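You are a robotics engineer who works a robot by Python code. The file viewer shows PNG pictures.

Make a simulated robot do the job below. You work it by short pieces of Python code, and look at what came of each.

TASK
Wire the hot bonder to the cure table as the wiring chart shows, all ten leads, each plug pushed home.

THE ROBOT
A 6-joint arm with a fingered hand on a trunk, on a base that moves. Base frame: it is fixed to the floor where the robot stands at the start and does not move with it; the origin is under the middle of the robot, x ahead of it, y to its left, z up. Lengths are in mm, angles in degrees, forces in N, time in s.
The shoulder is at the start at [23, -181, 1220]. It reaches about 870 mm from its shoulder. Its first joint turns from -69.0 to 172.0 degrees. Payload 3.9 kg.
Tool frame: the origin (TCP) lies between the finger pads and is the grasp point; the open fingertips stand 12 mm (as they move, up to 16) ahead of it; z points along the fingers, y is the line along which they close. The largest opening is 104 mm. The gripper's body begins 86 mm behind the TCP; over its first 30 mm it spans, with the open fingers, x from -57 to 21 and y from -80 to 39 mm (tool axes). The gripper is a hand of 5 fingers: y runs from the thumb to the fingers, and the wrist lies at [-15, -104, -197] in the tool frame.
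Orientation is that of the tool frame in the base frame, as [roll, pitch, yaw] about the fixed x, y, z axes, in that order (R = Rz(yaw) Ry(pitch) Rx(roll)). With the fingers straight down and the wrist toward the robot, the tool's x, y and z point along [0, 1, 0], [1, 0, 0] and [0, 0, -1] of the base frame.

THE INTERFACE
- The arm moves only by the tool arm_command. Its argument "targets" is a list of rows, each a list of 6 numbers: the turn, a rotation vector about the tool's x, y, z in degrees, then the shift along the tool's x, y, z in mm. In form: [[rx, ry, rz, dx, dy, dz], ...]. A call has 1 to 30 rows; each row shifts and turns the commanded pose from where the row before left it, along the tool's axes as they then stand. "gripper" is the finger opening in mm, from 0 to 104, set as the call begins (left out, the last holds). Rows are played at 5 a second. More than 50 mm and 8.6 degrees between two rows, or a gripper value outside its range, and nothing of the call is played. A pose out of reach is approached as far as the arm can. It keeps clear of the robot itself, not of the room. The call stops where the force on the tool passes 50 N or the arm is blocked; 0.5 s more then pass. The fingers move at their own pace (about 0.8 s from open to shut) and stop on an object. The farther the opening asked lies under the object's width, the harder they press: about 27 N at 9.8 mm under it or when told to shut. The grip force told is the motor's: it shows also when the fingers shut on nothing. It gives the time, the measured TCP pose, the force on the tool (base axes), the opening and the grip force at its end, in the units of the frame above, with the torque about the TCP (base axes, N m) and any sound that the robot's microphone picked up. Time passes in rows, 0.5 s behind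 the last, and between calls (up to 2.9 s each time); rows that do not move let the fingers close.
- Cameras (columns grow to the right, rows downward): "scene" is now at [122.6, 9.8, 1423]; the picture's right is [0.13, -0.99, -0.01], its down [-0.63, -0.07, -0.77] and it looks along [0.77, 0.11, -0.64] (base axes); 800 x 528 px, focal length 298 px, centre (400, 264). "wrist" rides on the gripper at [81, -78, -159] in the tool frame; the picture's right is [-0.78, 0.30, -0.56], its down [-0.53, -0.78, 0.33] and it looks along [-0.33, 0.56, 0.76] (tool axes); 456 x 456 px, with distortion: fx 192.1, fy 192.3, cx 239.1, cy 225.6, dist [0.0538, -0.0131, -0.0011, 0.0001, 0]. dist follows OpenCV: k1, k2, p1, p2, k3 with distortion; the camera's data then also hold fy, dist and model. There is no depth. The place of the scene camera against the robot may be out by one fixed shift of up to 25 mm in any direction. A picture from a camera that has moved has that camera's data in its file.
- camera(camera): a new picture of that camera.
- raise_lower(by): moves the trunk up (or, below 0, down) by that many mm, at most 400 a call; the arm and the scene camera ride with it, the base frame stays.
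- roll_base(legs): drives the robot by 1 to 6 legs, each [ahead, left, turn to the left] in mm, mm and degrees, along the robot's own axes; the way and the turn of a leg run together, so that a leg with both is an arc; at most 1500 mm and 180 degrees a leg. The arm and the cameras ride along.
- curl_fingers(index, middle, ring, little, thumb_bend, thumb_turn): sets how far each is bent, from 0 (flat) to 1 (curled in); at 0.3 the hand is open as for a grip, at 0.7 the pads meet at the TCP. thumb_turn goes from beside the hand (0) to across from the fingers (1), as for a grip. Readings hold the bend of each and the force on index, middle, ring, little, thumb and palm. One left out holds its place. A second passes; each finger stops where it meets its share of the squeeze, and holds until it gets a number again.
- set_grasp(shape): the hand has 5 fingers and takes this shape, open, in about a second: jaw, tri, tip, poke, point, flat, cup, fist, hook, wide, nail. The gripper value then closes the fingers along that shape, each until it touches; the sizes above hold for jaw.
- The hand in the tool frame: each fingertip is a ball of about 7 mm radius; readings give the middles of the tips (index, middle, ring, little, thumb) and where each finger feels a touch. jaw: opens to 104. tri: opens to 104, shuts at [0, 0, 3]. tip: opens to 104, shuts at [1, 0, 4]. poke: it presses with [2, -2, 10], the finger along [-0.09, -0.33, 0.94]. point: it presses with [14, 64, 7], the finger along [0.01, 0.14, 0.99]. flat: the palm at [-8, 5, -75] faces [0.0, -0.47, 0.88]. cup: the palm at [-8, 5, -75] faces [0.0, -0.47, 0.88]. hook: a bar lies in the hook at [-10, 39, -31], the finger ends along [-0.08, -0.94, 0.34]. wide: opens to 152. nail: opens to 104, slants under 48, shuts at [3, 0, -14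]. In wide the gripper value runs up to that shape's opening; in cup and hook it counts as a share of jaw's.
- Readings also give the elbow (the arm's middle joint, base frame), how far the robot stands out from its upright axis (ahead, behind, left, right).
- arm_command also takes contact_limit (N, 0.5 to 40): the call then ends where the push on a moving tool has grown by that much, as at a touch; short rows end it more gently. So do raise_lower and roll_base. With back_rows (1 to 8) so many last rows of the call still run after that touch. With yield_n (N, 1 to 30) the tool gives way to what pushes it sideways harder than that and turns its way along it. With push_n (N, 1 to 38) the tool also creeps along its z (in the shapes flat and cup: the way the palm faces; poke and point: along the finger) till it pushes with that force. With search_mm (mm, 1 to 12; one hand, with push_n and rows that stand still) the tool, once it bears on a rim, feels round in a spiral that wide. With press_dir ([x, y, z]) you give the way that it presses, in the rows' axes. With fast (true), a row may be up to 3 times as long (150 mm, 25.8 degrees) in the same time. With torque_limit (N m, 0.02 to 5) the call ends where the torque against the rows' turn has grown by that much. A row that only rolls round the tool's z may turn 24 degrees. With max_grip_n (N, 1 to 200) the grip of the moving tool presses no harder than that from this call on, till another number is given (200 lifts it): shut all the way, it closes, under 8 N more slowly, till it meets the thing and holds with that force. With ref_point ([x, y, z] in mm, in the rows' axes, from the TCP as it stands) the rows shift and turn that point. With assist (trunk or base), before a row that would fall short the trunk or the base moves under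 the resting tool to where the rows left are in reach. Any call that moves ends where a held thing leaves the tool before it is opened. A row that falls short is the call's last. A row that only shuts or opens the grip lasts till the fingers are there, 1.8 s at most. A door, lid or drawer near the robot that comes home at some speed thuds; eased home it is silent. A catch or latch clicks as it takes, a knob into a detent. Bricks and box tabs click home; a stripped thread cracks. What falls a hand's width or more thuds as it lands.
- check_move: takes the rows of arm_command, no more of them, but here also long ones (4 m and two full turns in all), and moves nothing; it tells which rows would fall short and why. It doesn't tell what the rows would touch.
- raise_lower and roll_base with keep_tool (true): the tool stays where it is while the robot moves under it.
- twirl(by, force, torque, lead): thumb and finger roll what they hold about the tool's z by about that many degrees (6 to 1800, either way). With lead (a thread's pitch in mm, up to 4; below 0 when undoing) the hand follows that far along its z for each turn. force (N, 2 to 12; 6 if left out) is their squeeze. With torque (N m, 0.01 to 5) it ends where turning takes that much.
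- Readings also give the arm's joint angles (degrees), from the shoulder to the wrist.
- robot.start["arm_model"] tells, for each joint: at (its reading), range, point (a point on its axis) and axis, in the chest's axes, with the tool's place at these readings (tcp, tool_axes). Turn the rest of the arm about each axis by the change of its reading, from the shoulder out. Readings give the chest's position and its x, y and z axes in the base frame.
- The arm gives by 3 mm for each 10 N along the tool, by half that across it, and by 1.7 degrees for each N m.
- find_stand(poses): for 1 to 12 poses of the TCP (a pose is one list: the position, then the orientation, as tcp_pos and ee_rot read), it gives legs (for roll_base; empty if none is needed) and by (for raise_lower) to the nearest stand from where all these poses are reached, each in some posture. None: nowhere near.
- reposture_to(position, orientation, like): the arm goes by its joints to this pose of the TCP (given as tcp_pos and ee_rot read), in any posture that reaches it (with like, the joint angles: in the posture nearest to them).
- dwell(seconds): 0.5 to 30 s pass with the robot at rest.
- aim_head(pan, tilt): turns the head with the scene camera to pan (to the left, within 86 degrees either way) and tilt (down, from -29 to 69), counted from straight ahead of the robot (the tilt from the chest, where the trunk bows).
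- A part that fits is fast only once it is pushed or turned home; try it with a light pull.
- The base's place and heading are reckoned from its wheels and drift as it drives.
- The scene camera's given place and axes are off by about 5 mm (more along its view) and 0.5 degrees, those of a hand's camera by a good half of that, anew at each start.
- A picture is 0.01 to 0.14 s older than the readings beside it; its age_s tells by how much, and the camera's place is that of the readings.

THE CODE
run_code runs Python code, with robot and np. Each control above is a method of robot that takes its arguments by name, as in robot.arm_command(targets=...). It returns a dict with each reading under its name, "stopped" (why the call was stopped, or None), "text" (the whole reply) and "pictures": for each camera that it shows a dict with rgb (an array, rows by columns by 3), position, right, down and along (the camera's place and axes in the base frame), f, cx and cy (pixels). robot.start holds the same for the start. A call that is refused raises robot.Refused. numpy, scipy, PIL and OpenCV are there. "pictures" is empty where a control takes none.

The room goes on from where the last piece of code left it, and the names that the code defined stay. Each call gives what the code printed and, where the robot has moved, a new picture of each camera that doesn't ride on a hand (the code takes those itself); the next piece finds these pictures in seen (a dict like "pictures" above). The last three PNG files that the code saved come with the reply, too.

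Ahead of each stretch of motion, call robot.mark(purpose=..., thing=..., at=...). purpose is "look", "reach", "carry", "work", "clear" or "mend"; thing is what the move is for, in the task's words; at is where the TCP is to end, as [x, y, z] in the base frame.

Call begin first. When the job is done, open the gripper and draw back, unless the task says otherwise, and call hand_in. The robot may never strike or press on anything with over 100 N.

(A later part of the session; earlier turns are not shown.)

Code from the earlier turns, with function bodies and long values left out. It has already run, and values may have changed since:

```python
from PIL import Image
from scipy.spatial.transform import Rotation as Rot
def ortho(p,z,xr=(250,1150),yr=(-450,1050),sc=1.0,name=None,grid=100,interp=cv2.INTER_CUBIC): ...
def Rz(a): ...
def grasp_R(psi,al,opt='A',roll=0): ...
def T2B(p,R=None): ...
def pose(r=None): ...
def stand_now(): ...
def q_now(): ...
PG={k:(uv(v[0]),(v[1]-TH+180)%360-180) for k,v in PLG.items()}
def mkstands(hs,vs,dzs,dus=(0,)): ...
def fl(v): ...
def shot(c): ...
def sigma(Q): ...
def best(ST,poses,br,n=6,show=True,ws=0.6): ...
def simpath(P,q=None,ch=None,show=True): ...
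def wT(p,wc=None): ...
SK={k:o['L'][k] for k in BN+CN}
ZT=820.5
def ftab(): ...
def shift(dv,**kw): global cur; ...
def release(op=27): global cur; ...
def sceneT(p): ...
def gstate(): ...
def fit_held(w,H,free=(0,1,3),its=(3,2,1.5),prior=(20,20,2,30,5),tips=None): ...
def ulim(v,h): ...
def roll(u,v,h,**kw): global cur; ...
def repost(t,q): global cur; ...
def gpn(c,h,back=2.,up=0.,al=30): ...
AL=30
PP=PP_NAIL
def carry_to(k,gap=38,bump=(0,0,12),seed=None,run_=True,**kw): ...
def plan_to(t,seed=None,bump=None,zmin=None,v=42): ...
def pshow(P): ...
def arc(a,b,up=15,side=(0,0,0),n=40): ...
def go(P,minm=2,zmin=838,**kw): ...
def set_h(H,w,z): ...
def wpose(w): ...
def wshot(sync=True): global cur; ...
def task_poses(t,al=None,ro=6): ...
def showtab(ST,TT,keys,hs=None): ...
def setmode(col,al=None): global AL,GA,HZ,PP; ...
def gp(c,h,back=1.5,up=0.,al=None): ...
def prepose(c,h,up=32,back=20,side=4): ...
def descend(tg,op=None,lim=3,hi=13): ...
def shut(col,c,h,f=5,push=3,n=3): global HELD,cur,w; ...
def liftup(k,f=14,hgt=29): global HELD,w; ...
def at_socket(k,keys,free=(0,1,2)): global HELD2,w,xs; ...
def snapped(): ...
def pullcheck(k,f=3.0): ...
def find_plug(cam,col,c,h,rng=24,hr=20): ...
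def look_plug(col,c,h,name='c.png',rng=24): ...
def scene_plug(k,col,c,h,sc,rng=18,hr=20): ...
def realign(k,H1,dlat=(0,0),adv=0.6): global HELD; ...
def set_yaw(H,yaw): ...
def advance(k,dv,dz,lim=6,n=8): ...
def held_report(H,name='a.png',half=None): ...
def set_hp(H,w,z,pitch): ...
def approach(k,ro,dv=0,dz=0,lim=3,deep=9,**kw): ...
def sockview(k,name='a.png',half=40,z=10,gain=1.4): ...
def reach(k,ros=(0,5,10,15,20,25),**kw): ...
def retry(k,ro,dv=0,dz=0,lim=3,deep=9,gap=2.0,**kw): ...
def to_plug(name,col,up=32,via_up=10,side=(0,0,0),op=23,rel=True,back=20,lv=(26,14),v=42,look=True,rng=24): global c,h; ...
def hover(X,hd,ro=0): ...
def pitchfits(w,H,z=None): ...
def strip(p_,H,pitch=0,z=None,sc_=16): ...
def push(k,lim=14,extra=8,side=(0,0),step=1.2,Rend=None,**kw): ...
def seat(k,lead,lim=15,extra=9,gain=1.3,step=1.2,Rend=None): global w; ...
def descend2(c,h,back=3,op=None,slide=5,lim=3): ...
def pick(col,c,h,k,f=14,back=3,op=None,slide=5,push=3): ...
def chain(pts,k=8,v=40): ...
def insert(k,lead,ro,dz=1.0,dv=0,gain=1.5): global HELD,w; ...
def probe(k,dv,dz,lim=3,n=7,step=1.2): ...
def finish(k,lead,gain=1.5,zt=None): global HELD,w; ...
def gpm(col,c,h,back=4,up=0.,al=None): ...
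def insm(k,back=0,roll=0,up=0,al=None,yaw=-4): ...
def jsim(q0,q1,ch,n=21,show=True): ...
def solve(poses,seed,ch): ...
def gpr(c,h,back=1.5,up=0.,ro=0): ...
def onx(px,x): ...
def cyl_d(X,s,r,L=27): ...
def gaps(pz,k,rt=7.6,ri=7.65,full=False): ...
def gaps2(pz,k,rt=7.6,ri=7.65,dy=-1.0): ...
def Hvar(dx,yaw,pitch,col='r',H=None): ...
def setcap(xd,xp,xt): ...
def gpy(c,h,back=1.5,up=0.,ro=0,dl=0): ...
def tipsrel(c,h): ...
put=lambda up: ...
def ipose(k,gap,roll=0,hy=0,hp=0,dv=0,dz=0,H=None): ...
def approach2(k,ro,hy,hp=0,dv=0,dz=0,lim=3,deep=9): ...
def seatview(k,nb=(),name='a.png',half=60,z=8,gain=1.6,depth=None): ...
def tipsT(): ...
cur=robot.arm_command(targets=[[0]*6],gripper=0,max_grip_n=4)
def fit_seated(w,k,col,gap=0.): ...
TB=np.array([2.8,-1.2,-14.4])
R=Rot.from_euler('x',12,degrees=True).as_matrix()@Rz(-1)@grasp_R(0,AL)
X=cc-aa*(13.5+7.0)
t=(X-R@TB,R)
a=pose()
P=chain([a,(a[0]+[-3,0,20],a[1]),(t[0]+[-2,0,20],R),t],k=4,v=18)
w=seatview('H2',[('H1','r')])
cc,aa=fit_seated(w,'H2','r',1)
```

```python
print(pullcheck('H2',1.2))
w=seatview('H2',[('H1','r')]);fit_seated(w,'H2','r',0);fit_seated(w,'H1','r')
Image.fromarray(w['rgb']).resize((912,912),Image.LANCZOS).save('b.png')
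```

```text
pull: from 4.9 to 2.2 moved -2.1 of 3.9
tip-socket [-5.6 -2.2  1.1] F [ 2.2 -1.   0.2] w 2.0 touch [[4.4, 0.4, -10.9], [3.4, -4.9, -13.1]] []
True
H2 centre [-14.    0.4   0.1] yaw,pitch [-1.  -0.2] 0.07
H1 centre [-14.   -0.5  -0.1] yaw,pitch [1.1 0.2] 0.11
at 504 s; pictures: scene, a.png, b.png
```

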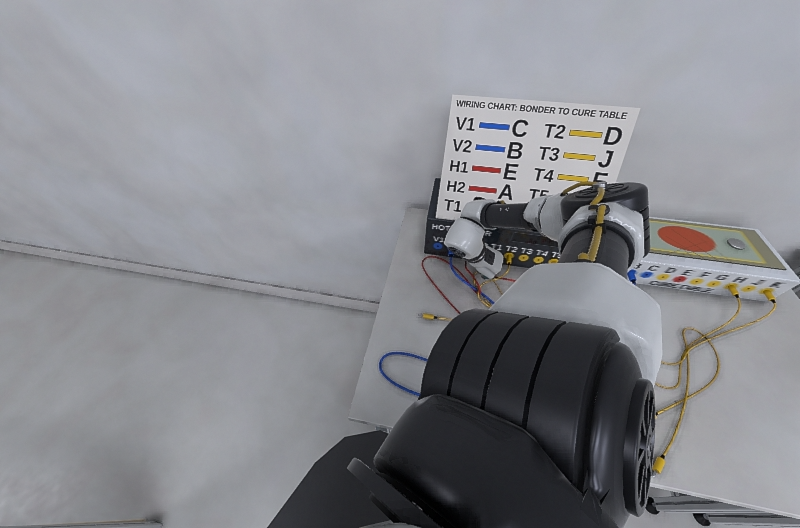

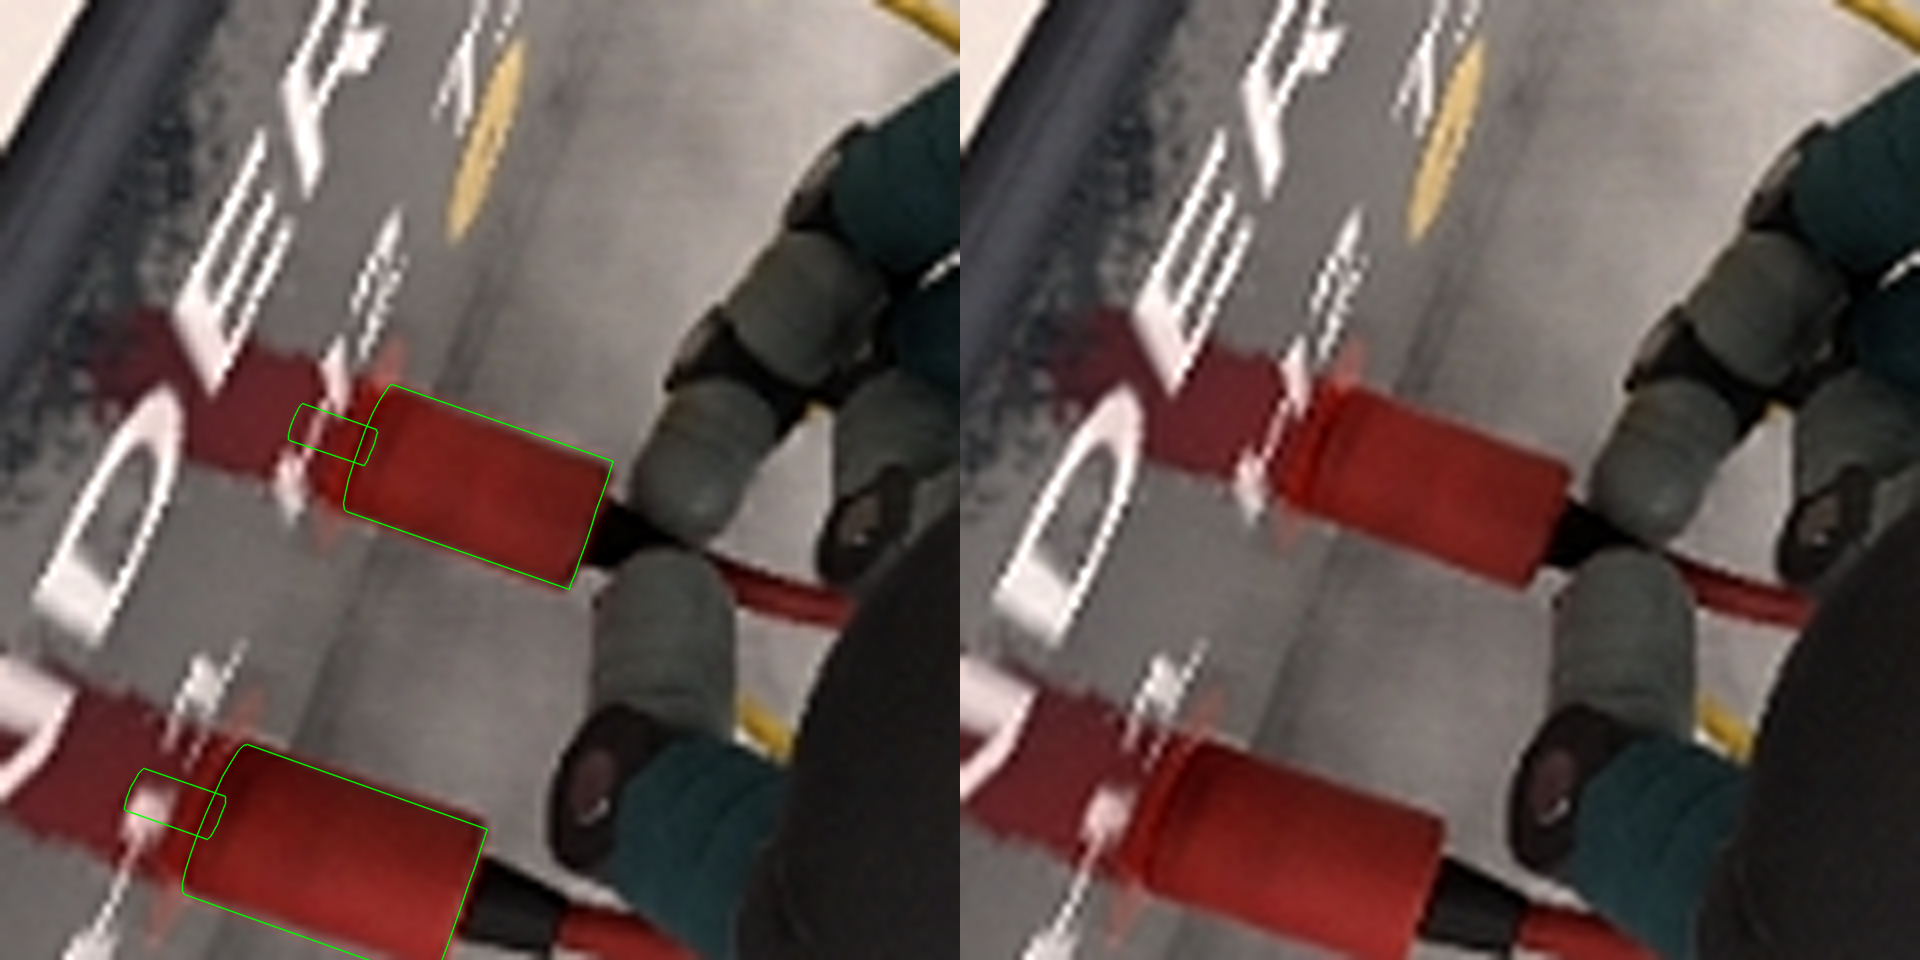

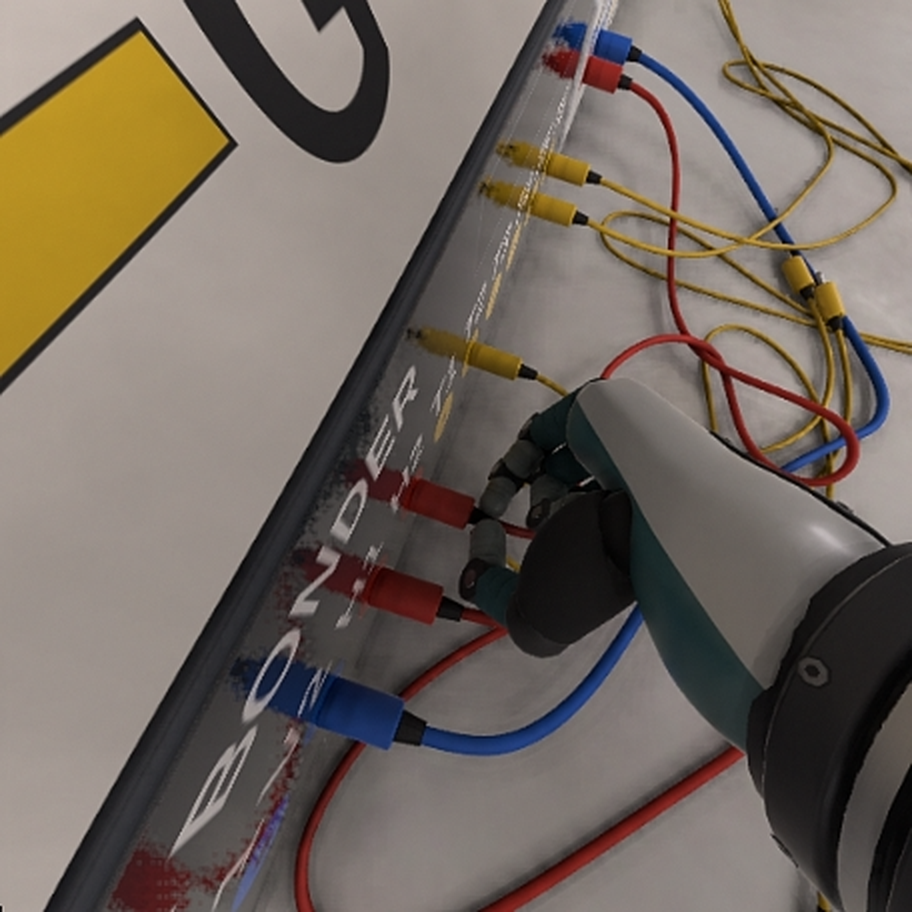

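```python
c,h=PG['r1b'];t=prepose(c,h,up=30,back=22);a=pose()
for X,hh in [((700,470,905),-25),((680,460,900),-40),((720,460,905),-15)]:
    P=chain([a,(a[0]+[-14,0,30],a[1]),hover(X,hh,4),t]);Q,inf=simpath(P+[gpy(c,h,7,0,0,0),gpy(c,h,7,30,0,0)]);pshow(P);print(sigma(Q).round())
```

```text
{'n': 22, 'err': np.float64(1.6), 'margin': [-48.0, 37.0, 59.0, 41.0, 53.0, 142.0], 'clear': 44, 'sigma': 13, 'step': 23, 'zmin': 813, 'qend': [-98.0, 94.0, 76.0, 3.0, 57.0, 28.0]}
[[811, 456, 883], [783, 459, 897], [750, 463, 900], [719, 468, 903], [697, 468, 903], [687, 463, 900], [677, 458, 897], [668, 453, 894], [659, 448, 891], [650, 443, 887], [641, 438, 884], [632, 433, 881], [623, 427, 877], [614, 422, 874], [605, 417, 871], [596, 411, 867], [587, 405, 864], [578, 400, 861], [572, 396, 858], [569, 394, 858]]
[30. 13. 22. 37. 45. 48. 49. 49. 48. 47. 45. 43. 40. 38. 36. 33. 31. 30. 29. 28. 42. 24.]
{'n': 22, 'err': np.float64(0.6), 'margin': [1.0, 55.0, 56.0, 41.0, 17.0, 117.0], 'clear': 44, 'sigma': 4, 'step': 16, 'zmin': 813, 'qend': [-65.0, 71.0, 67.0, -41.0, 69.0, 52.0]}
[[811, 456, 883], [788, 457, 896], [764, 458, 897], [739, 458, 898], [715, 459, 899], [692, 460, 899], [675, 457, 898], [666, 453, 895], [657, 448, 891], [648, 443, 888], [640, 438, 885], [631, 432, 881], [622, 427, 878], [613, 422, 875], [604, 416, 871], [595, 411, 868], [587, 405, 864], [578, 400, 861], [571, 396, 859], [569, 394, 858]]
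[30.  4. 19. 28. 33. 38. 41. 42. 42. 42. 41. 40. 38. 36. 34. 33. 31. 30. 30. 30. 43. 26.]
{'n': 22, 'err': np.float64(9.2), 'margin': [-48.0, 39.0, 58.0, 41.0, 52.0, 143.0], 'clear': 44, 'sigma': 0, 'step': 23, 'zmin': 813, 'qend': [-98.0, 94.0, 76.0, 3.0, 57.0, 28.0]}
[[811, 456, 883], [777, 458, 898], [739, 459, 903], [714, 458, 903], [704, 454, 900], [694, 450, 897], [685, 446, 894], [675, 442, 891], [665, 438, 888], [655, 434, 885], [646, 430, 882], [636, 426, 879], [626, 422, 876], [617, 417, 873], [607, 413, 870], [598, 408, 867], [588, 403, 864], [578, 399, 861], [572, 395, 858], [569, 394, 858]]
[29.  0. 14. 31. 39. 44. 46. 47. 47. 46. 44. 42. 40. 38. 36. 34. 32. 30. 29. 28. 42. 24.]
at 504 s; pictures: none, as the robot has not moved
```

```python
X0=a[0]+a[1]@PP
for r1_ in (4,0):
  for X,hh in [((700,465,895),-35),((680,455,892),-50)]:
    P=chain([a,hover(X0+[-16,3,26],-3,r1_),hover(X,hh,0),t]);Q,inf=simpath(P+[gpy(c,h,7,0,0,0),gpy(c,h,7,30,0,0)]);pshow(P);print(sigma(Q).round())
```

```text
{'n': 21, 'err': np.float64(0.0), 'margin': [1.0, 72.0, 56.0, 29.0, 9.0, 117.0], 'clear': 44, 'sigma': 26, 'step': 16, 'zmin': 813, 'qend': [-65.0, 71.0, 67.0, -41.0, 69.0, 52.0]}
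[[812, 458, 879], [791, 460, 891], [765, 461, 892], [739, 463, 893], [713, 464, 894], [695, 462, 893], [684, 457, 890], [673, 452, 887], [663, 446, 884], [652, 441, 881], [642, 435, 878], [632, 430, 875], [621, 424, 872], [611, 418, 869], [600, 412, 866], [590, 406, 863], [579, 400, 860], [572, 396, 858], [569, 394, 858]]
[46. 45. 47. 49. 50. 51. 52. 51. 50. 49. 47. 45. 42. 40. 37. 34. 32. 30. 30. 43. 26.]
{'n': 21, 'err': np.float64(0.0), 'margin': [1.0, 72.0, 56.0, 29.0, 10.0, 117.0], 'clear': 44, 'sigma': 26, 'step': 16, 'zmin': 813, 'qend': [-65.0, 71.0, 67.0, -41.0, 69.0, 52.0]}
[[812, 458, 879], [793, 459, 891], [772, 458, 891], [751, 458, 891], [730, 457, 892], [709, 456, 892], [688, 455, 892], [673, 452, 890], [663, 446, 887], [652, 441, 883], [642, 435, 880], [632, 429, 877], [621, 424, 874], [611, 418, 870], [600, 412, 867], [590, 406, 864], [579, 400, 861], [572, 396, 858], [569, 394, 858]]
[46. 45. 47. 48. 50. 50. 51. 51. 50. 48. 47. 44. 42. 39. 37. 34. 32. 30. 30. 43. 26.]
{'n': 22, 'err': np.float64(0.0), 'margin': [1.0, 73.0, 56.0, 22.0, 9.0, 117.0], 'clear': 44, 'sigma': 26, 'step': 16, 'zmin': 813, 'qend': [-65.0, 71.0, 67.0, -41.0, 69.0, 52.0]}
[[815, 457, 874], [802, 459, 888], [779, 461, 892], [754, 462, 893], [728, 463, 894], [705, 464, 894], [691, 461, 892], [681, 455, 890], [670, 450, 887], [660, 445, 884], [650, 440, 881], [640, 434, 878], [630, 429, 875], [620, 423, 872], [610, 417, 869], [599, 412, 866], [589, 406, 863], [579, 400, 860], [572, 396, 858], [569, 394, 858]]
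[49. 51. 50. 51. 51. 51. 52. 52. 51. 50. 49. 47. 44. 42. 39. 37. 34. 32. 30. 30. 43. 26.]
{'n': 22, 'err': np.float64(0.0), 'margin': [1.0, 73.0, 56.0, 22.0, 10.0, 117.0], 'clear': 44, 'sigma': 26, 'step': 16, 'zmin': 813, 'qend': [-65.0, 71.0, 67.0, -41.0, 69.0, 52.0]}
[[815, 457, 874], [803, 459, 888], [784, 459, 891], [763, 458, 891], [743, 457, 891], [722, 457, 892], [702, 456, 892], [683, 454, 892], [670, 450, 889], [660, 445, 886], [650, 439, 883], [640, 434, 880], [630, 429, 876], [620, 423, 873], [610, 417, 870], [599, 412, 867], [589, 406, 864], [579, 400, 861], [572, 396, 858], [569, 394, 858]]
[49. 51. 51. 51. 52. 52. 52. 51. 50. 49. 48. 46. 44. 42. 39. 36. 34. 32. 30. 30. 43. 26.]
at 504 s; pictures: none, as the robot has not moved
```

```python
release(17);a=pose();X0=a[0]+a[1]@PP
robot.mark(purpose='reach',thing='red lead plug',at=fl(T2B(gp(c,h)[0])))
P=chain([a,hover(X0+[-16,3,28],-3,4),hover((680,455,894),-50,0),t]);go(P,gripper=23)
c,h=look_plug('r',c,h)
```

```text
{'n': 19, 'err': np.float64(0.0), 'margin': [8.0, 72.0, 58.0, 30.0, 10.0, 118.0], 'clear': 52, 'sigma': 30, 'step': 10, 'zmin': 843, 'qend': [-58.0, 69.0, 63.0, -46.0, 74.0, 54.0]}
plug [552.  385.3 828.2] -133.5 res 0.17 frac 0.99 moved [1.6 4. ]
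at 509 s; pictures: scene, c.png
```

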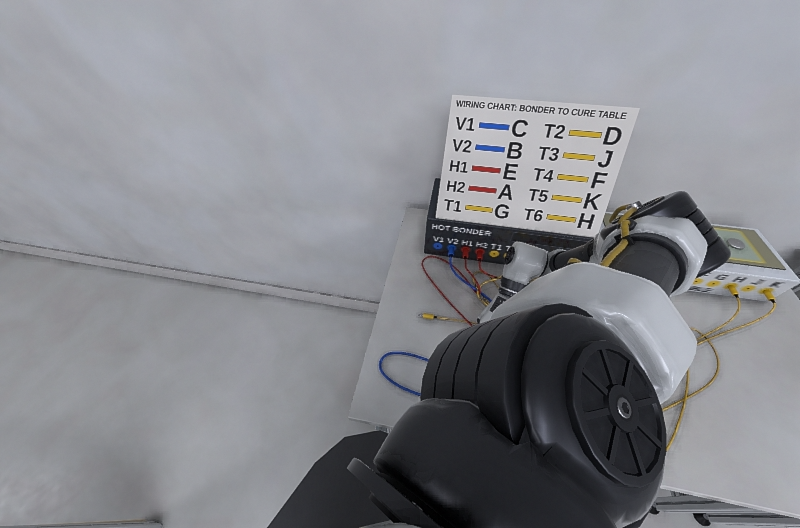

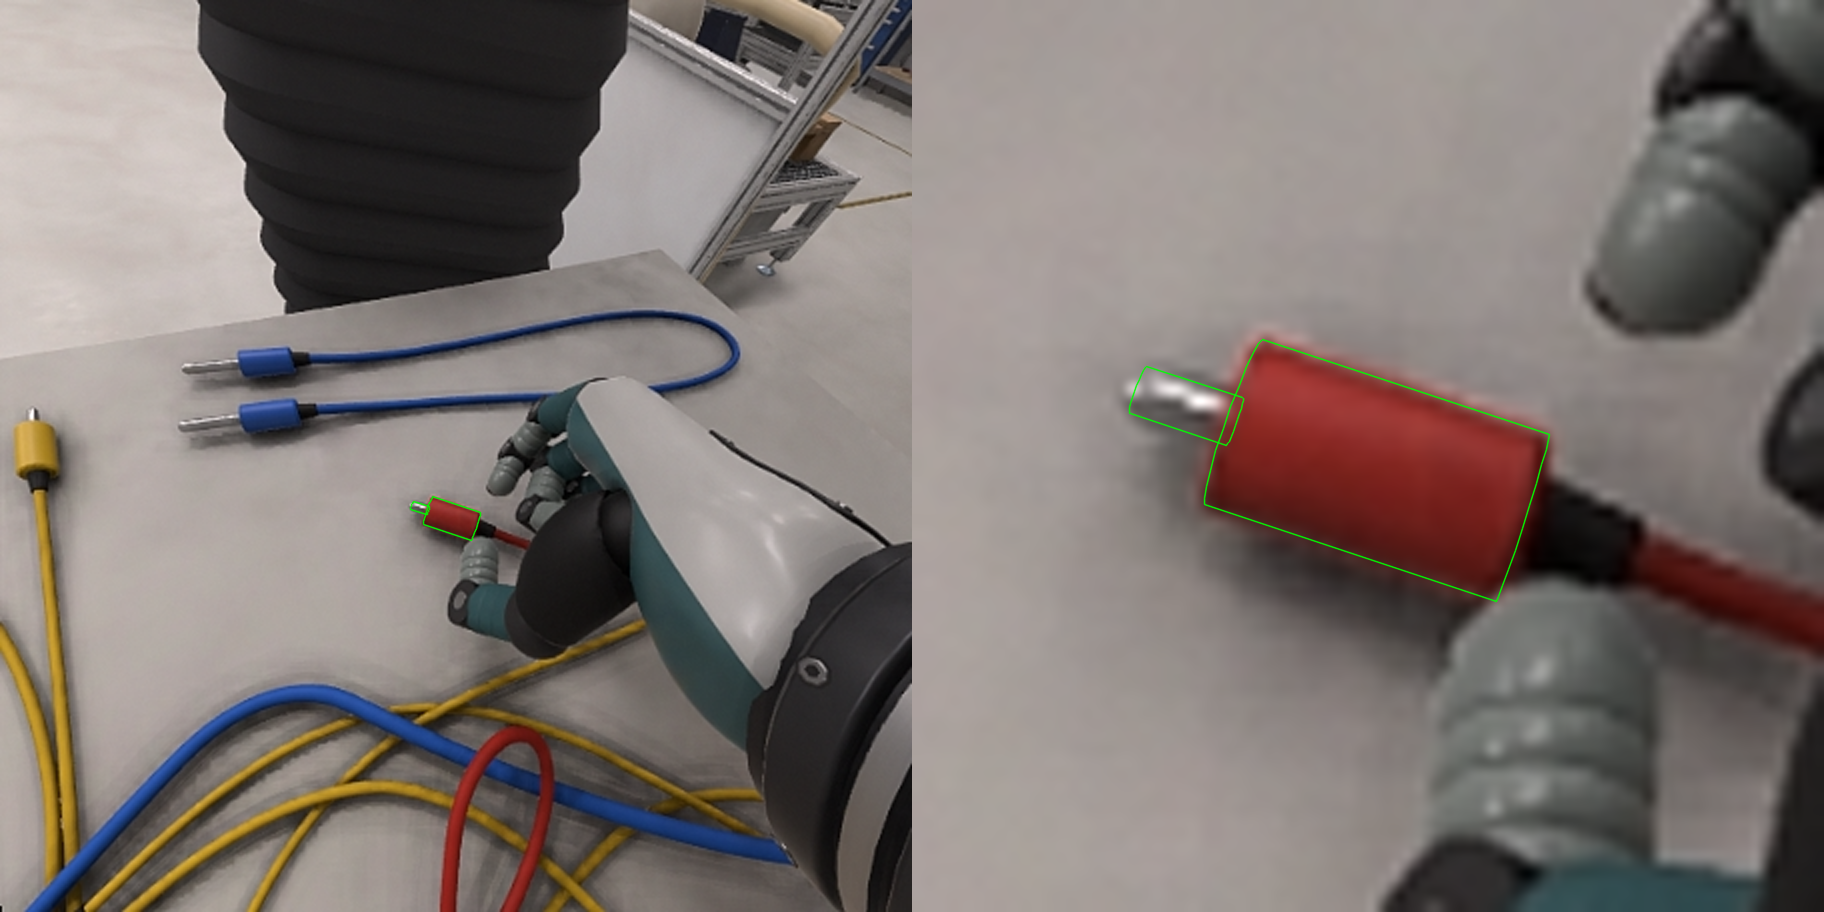

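```python
e=descend2(c,h,7)
if abs(e[2])<2.3 and np.linalg.norm(e[:2])<3.5:
    shut('r',c,h);tipsrel(c,h)
    if cur['gripper_force']>3.5 and cur['width']>5: liftup('E',16,hgt=20)
print(q_now())
```

```text
STOP stopped in row 7: the force on the tool changed by as much as was asked; the commanded pose now lies on the row's line, as far along as the tool got
down: err (array([-0.2, -0.3,  1.8]), array([-0.1, -0.1,  0.3])) tips z [827.9 829.7] [None, None, None, None, [-1.8, -22.3, -7.1]] [-0.1 -1.   1.4]
t 513.4 z 814.7 w 11.2 grip 5.3 [7.8, 0.0, 0.0, 0.0, 5.2, 0.0] tips [3.3, 11.7, -14.3] [3.3, -13.0, -15.1] touch [[0.9, 9.8, -10.7], None, None, None, [3.7, -8.9, -16.0]] F [-0.1  0.1  3.6] None
expected [ 2.7  0.  13.4 -0.3  0. ]
held [ 3.2 -0.1 13.4  1.1  0. ] 0.12 | pitch free [ 3.1 -0.1 13.4  0.9 -0.4] 0.12 | contacts mid [-3.8 -0.5 13. ]
tips z [8.8 9.4] l [-12.   12.7] s [-5.3 -5.8]
t 514.6 z 833.0 w 10.4 grip 7.1 [6.7, 0.1, 0.0, 0.0, 6.9, 0.1] tips [3.4, 11.4, -12.9] [3.5, -13.2, -16.2] touch [[3.4, 7.2, -12.7], None, None, None, [3.0, -8.7, -15.9]] F [-0.1  0.5 -1.2] None
held [ 3.2 -0.2 13.4  2.1  0. ] 0.14 | pitch free [ 3.2 -0.2 13.4  2.  -0.2] 0.14 | contacts mid [-3.4  0.7 14.3]
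[-58.4  67.6  64.9 -48.6  72.2  54.7]
at 515 s; pictures: scene, b.png, a.png
```

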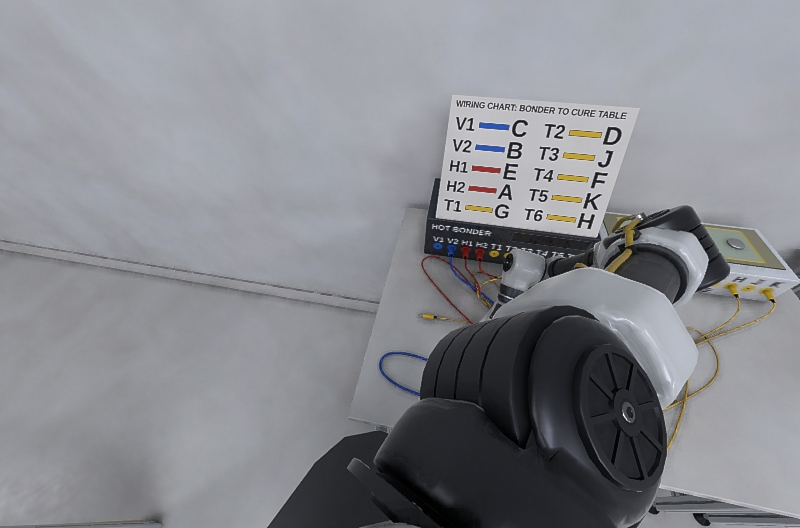

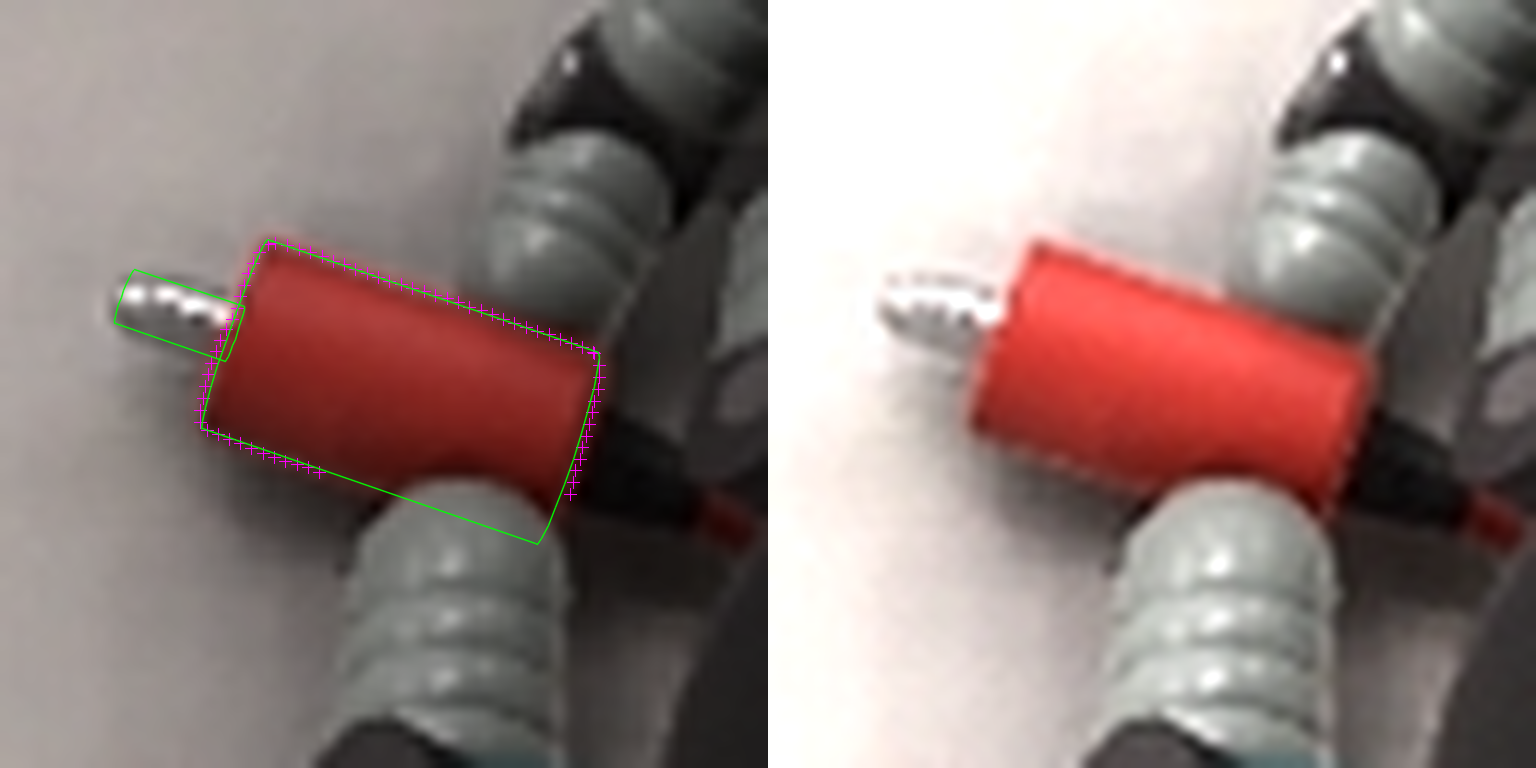

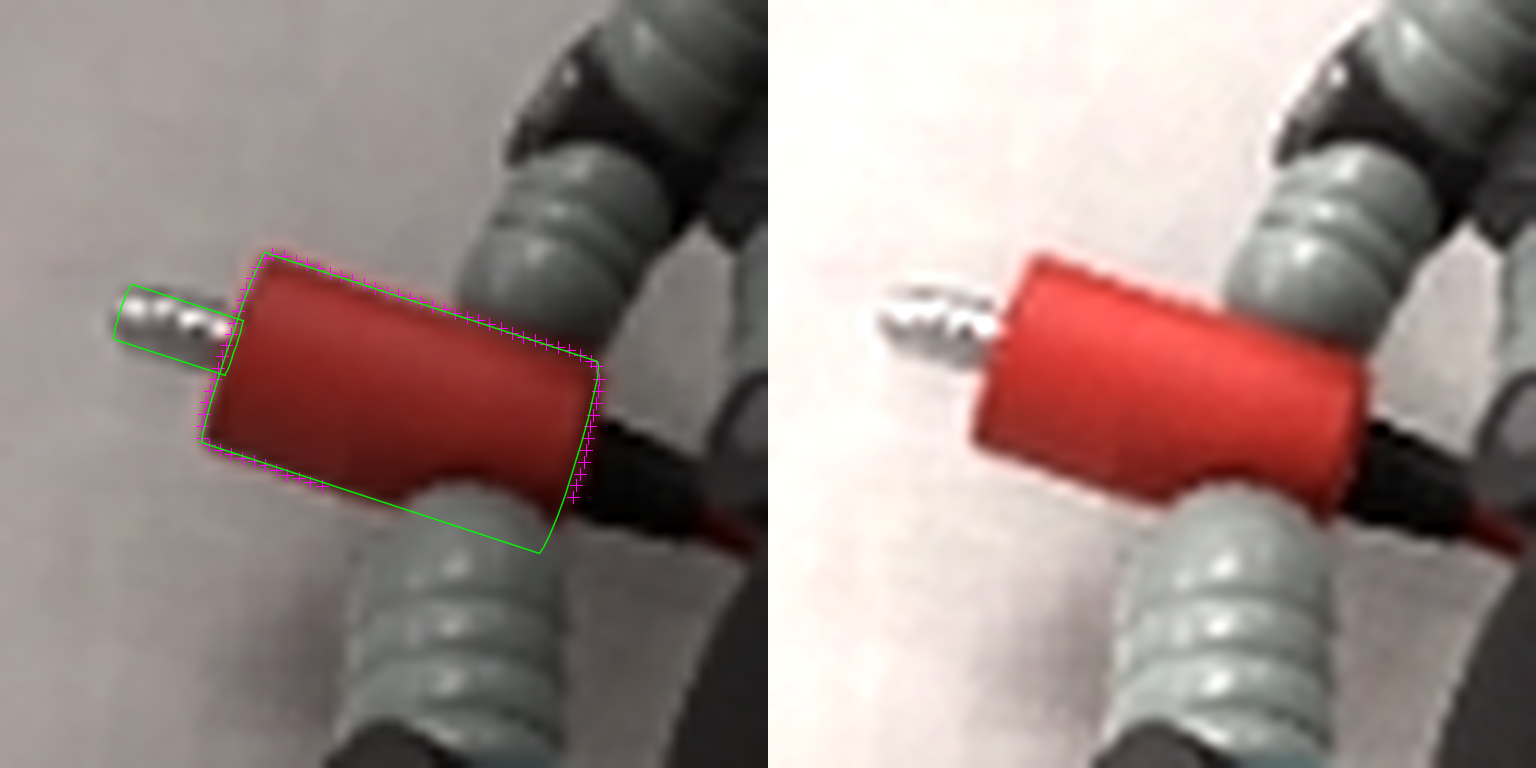

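```python
print(stand_now())
ST=mkstands(range(40,76,4),range(-100,400,25),(120,))
poses=[insm('E',-8,2),insm('E',40,2),gpm('y',(445,175),-165,10),gpm('y',(445,175),-165,10,30),insm('G',-8,-10),insm('G',40,-10),gpm('y',(437,215),180,10),gpm('y',(437,215),180,10,30)]
_=best(ST,poses,'P-',8)
```

```text
(np.float64(115.1956465715767), np.float64(583.2442801459773), np.float64(66.0142798797196), 119.69999999999982)
[143.0, 25.0, 72.0, 120.0] m [29, 26, 41, 39, 22, 20, 31, 25] cl [26, 71, 41, 71, 24, 70, 41, 71] sg [50, 43, 79, 76, 52, 47, 63, 61] [[-29, 71, 65, -135, 76, -16], [-40, 76, 77, -130, 75, -4], [-25, 40, 86, -87, 56, 125], [-27, 44, 92, -84, 54, 130], [-35, 70, 63, -142, 77, -15], [-46, 74, 74, -137, 78, -4], [-25, 36, 90, -93, 45, 141], [-27, 41, 96, -93, 43, 147]]
[137.0, 75.0, 68.0, 120.0] m [28, 25, 38, 35, 19, 21, 37, 32] cl [26, 71, 41, 71, 24, 70, 41, 71] sg [51, 42, 81, 75, 53, 48, 64, 61] [[-28, 71, 63, -136, 72, -21], [-41, 77, 75, -131, 71, -7], [-28, 42, 87, -83, 56, 120], [-31, 47, 93, -80, 54, 124], [-33, 69, 60, -145, 74, -20], [-45, 74, 72, -139, 75, -8], [-29, 38, 91, -89, 45, 135], [-31, 44, 97, -87, 43, 140]]
[143.0, 0.0, 72.0, 120.0] m [24, 29, 45, 40, 18, 23, 29, 23] cl [26, 71, 41, 71, 24, 70, 41, 71] sg [55, 50, 81, 81, 55, 51, 66, 65] [[-22, 68, 65, -140, 80, -18], [-32, 71, 77, -135, 81, -7], [-20, 37, 84, -91, 58, 127], [-22, 41, 90, -89, 57, 132], [-30, 68, 63, -146, 82, -17], [-39, 71, 75, -141, 83, -6], [-20, 34, 88, -97, 48, 143], [-22, 38, 94, -97, 47, 149]]
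[131.0, 150.0, 64.0, 120.0] m [30, 18, 29, 24, 19, 18, 29, 24] cl [26, 71, 41, 71, 24, 70, 41, 71] sg [49, 36, 76, 62, 53, 48, 65, 59] [[-32, 72, 59, -134, 65, -26], [-48, 80, 71, -127, 61, -10], [-37, 47, 88, -75, 55, 110], [-42, 54, 94, -69, 50, 113], [-33, 69, 53, -145, 65, -26], [-48, 74, 66, -139, 66, -12], [-37, 43, 92, -78, 43, 123], [-42, 50, 98, -74, 38, 127]]
[131.0, 125.0, 64.0, 120.0] m [26, 25, 34, 30, 16, 22, 33, 30] cl [26, 71, 41, 71, 24, 70, 41, 71] sg [53, 43, 81, 69, 54, 50, 67, 63] [[-26, 70, 60, -138, 69, -26], [-41, 77, 73, -132, 68, -12], [-32, 44, 87, -80, 57, 115], [-36, 50, 93, -76, 54, 118], [-30, 68, 55, -148, 69, -26], [-44, 73, 68, -142, 71, -12], [-33, 41, 91, -83, 46, 128], [-36, 47, 97, -81, 42, 133]]
[137.0, 50.0, 68.0, 120.0] m [23, 29, 43, 40, 16, 22, 34, 28] cl [26, 71, 41, 71, 24, 70, 41, 71] sg [55, 49, 83, 80, 55, 51, 67, 65] [[-22, 68, 64, -141, 77, -22], [-34, 73, 76, -135, 77, -10], [-23, 39, 85, -88, 59, 123], [-26, 44, 91, -85, 57, 128], [-28, 68, 61, -148, 78, -21], [-40, 72, 73, -142, 79, -9], [-24, 36, 89, -93, 48, 138], [-26, 41, 95, -93, 47, 144]]
[137.0, 100.0, 68.0, 120.0] m [31, 17, 33, 29, 22, 15, 32, 29] cl [26, 71, 41, 71, 24, 70, 41, 71] sg [47, 34, 78, 68, 52, 45, 62, 58] [[-35, 73, 63, -131, 68, -19], [-49, 81, 74, -126, 64, -5], [-33, 44, 88, -79, 53, 117], [-37, 50, 94, -75, 50, 120], [-38, 71, 58, -142, 69, -19], [-51, 75, 70, -136, 70, -6], [-34, 41, 92, -83, 42, 131], [-37, 47, 98, -81, 39, 136]]
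[143.0, 50.0, 72.0, 120.0] m [30, 18, 36, 33, 26, 14, 34, 29] cl [26, 71, 41, 71, 24, 70, 41, 71] sg [45, 34, 77, 72, 50, 44, 60, 57] [[-36, 74, 65, -130, 70, -15], [-48, 80, 77, -125, 68, -1], [-30, 42, 88, -82, 53, 122], [-33, 48, 94, -79, 50, 126], [-40, 71, 62, -138, 73, -14], [-52, 76, 74, -134, 73, -2], [-30, 39, 92, -89, 42, 138], [-32, 44, 98, -88, 39, 143]]
at 515 s; pictures: none, as the robot has not moved
```

```python
t=hover((575,385,888),-92,0)
P=chain([pose(),t],k=2);robot.mark(purpose='carry',thing='red lead plug to socket E',at=fl(T2B(insm('E',32)[0])))
if go(P,gripper=0,max_grip_n=18):
    gstate();s_=stand_now();roll(min(ulim(300,65),125),300,65);gstate()
w=wshot();sc=sceneT(shot('scene'));ortho(sc,ZT+5,(350,900),(-150,700),1.6,'a.png');Image.fromarray(w['rgb']).resize((912,912),Image.LANCZOS).save('b.png')
```

```text
{'n': 7, 'err': np.float64(27.1), 'margin': [-6.0, 59.0, 62.0, 101.0, 40.0, 118.0], 'clear': 67, 'sigma': 4, 'step': 11, 'zmin': 836, 'qend': [-71.0, 88.0, 78.0, -59.0, 66.0, 42.0]}
NOT RUN 850.7276715574405
at 515 s; pictures: a.png, b.png
```

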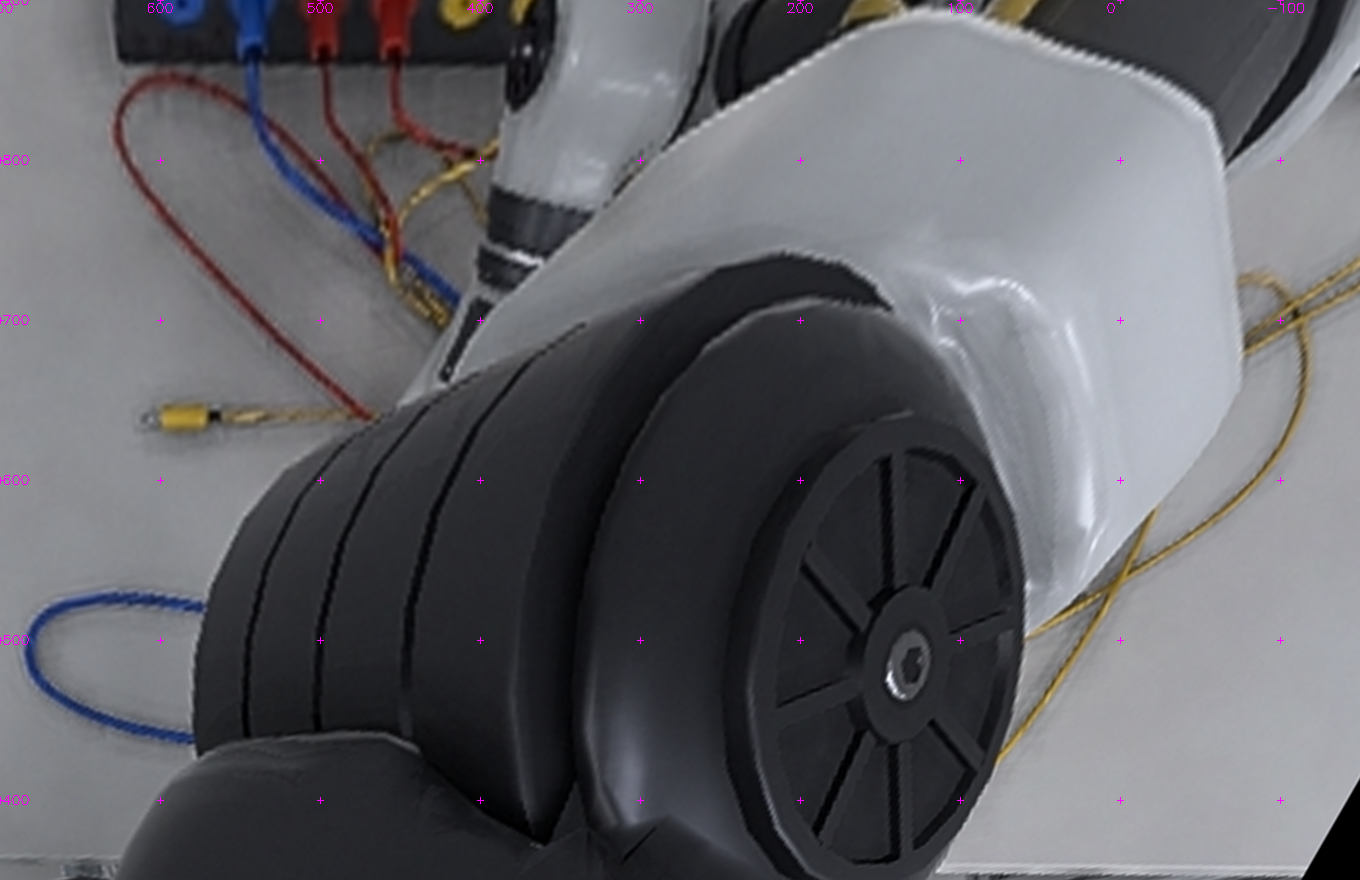

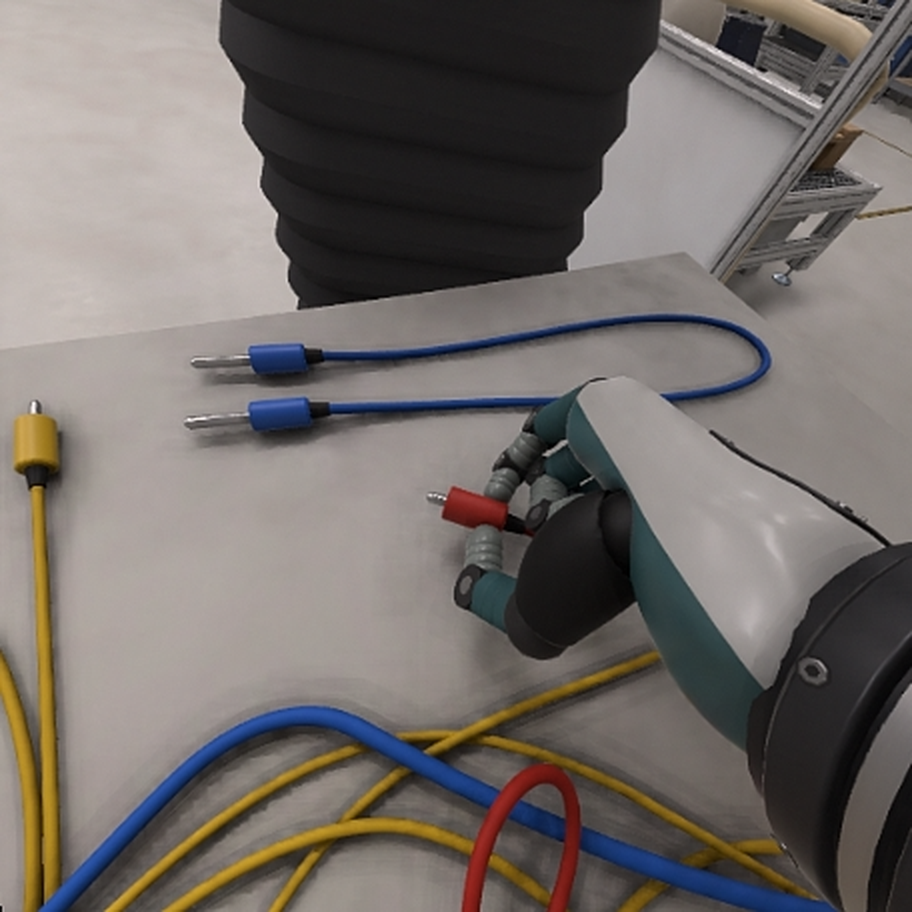

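```python
for X,hh,ro in [((580,400,872),-100,0),((590,400,875),-95,-3),((600,410,878),-92,-2),((570,395,868),-105,-3),((575,390,872),-95,-6),((585,420,878),-92,0)]:
    P=chain([pose(),hover(X,hh,ro)],k=2);Q,inf=simpath(P,show=False);print(X,hh,ro,inf['margin'],inf['sigma'],inf['err'])
```

```text
(580, 400, 872) -100 0 [11.0, 73.0, 62.0, 92.0, 34.0, 118.0] 28 0.0
(590, 400, 875) -95 -3 [11.0, 77.0, 61.0, 85.0, 25.0, 118.0] 35 0.0
(600, 410, 878) -92 -2 [12.0, 77.0, 61.0, 81.0, 23.0, 118.0] 35 0.0
(570, 395, 868) -105 -3 [11.0, 77.0, 61.0, 94.0, 31.0, 118.0] 33 0.0
(575, 390, 872) -95 -6 [11.0, 78.0, 61.0, 85.0, 24.0, 118.0] 36 0.0
(585, 420, 878) -92 0 [11.0, 74.0, 62.0, 83.0, 28.0, 118.0] 32 0.0
at 515 s; pictures: none, as the robot has not moved
```

```python
P=chain([pose(),hover((585,400,874),-96,-2)],k=2);robot.mark(purpose='carry',thing='red lead plug to socket E',at=fl(T2B(insm('E',32)[0])))
if go(P,gripper=0,max_grip_n=18):
    gstate();roll(min(ulim(300,65),125),300,65);gstate()
w=wshot();sc=sceneT(shot('scene'));ortho(sc,ZT+5,(350,900),(-150,700),1.6,'a.png');Image.fromarray(w['rgb']).resize((912,912),Image.LANCZOS).save('b.png')
```

```text
{'n': 7, 'err': np.float64(0.0), 'margin': [11.0, 75.0, 61.0, 87.0, 28.0, 118.0], 'clear': 65, 'sigma': 33, 'step': 5, 'zmin': 835, 'qend': [-46.0, 72.0, 69.0, -77.0, 87.0, 45.0]}
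t 516.3 z 861.1 w 10.5 grip 8.4 [7.2, 0.0, 0.1, 0.0, 7.4, 0.0] tips [2.9, 12.2, -14.4] [3.5, -13.2, -16.2] touch [[2.7, 7.4, -12.6], None, None, None, [3.7, -7.5, -15.8]] F [ 0.2 -0.1 -0.1] None
legs [[-253.695, -126.351, -1.014]] excess 0.0 clear 75
stand [126. 304.  65. 120.]
t 518.9 z 860.1 w 10.5 grip 7.6 [7.3, 0.0, 0.0, 0.0, 7.4, 0.1] tips [2.9, 12.2, -14.4] [3.5, -13.2, -16.2] touch [[3.7, 7.0, -13.1], None, None, None, [2.5, -7.7, -15.8]] F [ 0.5 -0.1  0.1] None
at 520 s; pictures: scene, a.png, b.png
```

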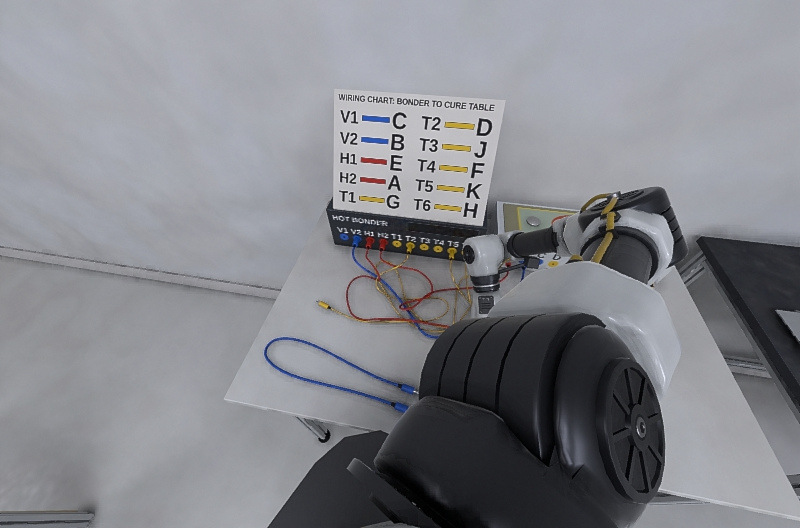

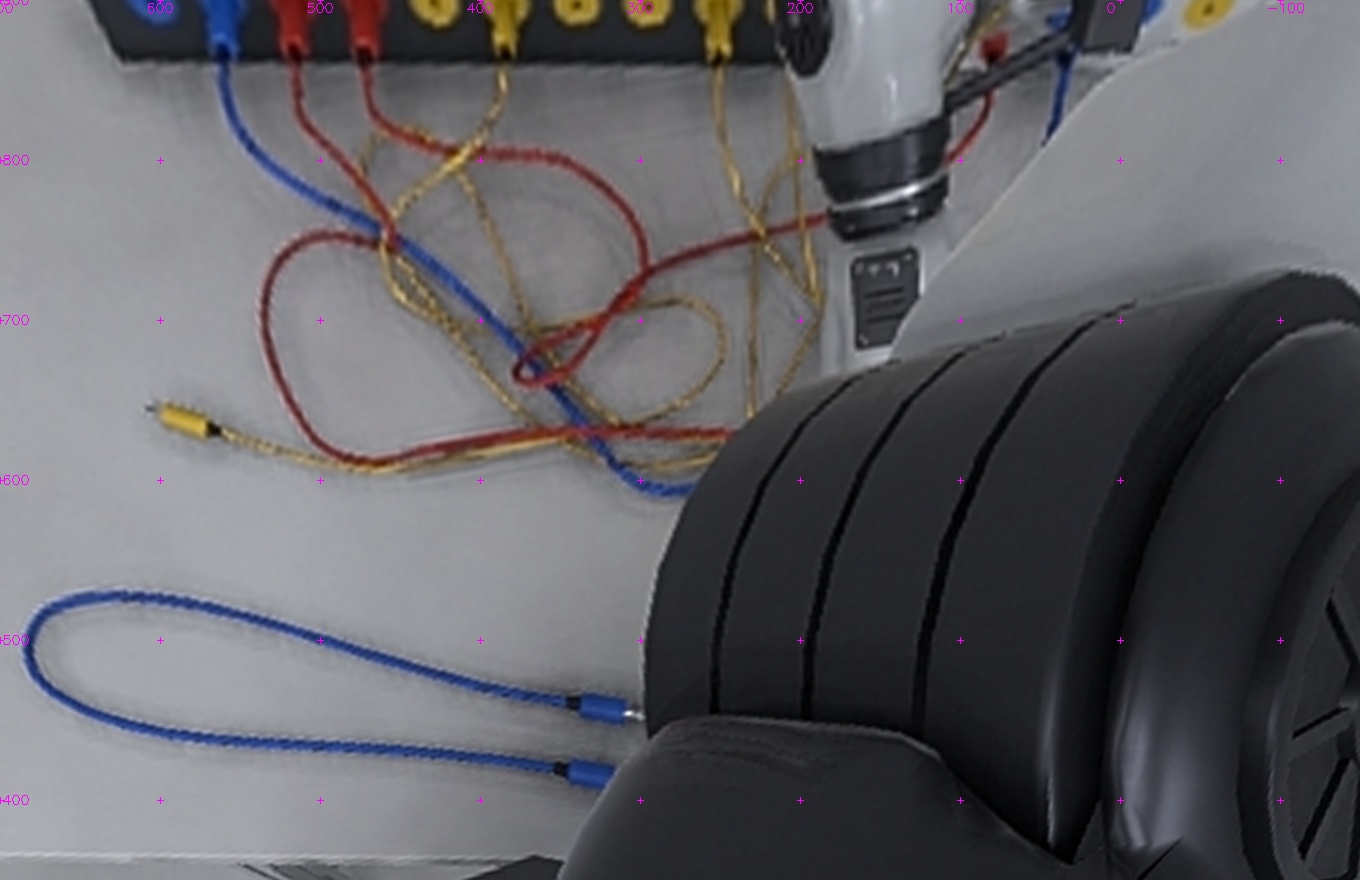

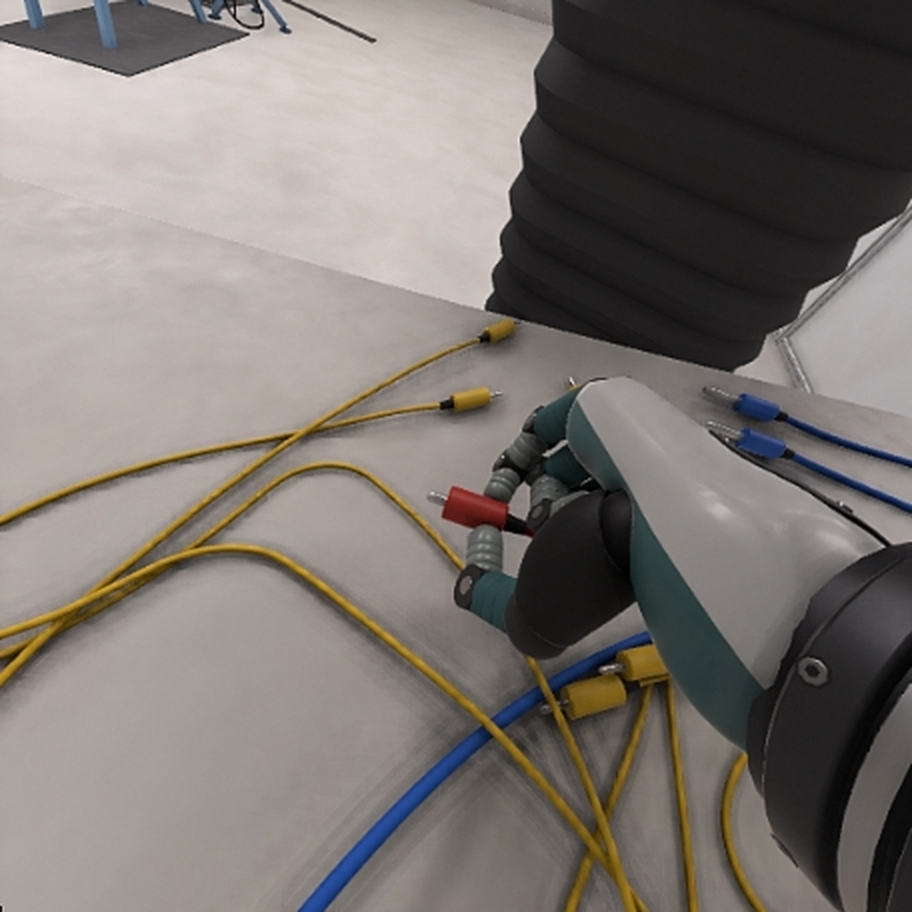

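```python
cam=wT(w);a=ortho(cam,ZT+5,(330,760),(-200,400),2.0,'a.png',50)
acc=np.mean([shot('scene')['rgb'].astype(float) for i in range(5)],0).astype(np.uint8);Image.fromarray(acc[225:365,310:490]).resize((1440,1120),Image.LANCZOS).save('b.png')
```

```text
at 520 s; pictures: a.png, b.png
```

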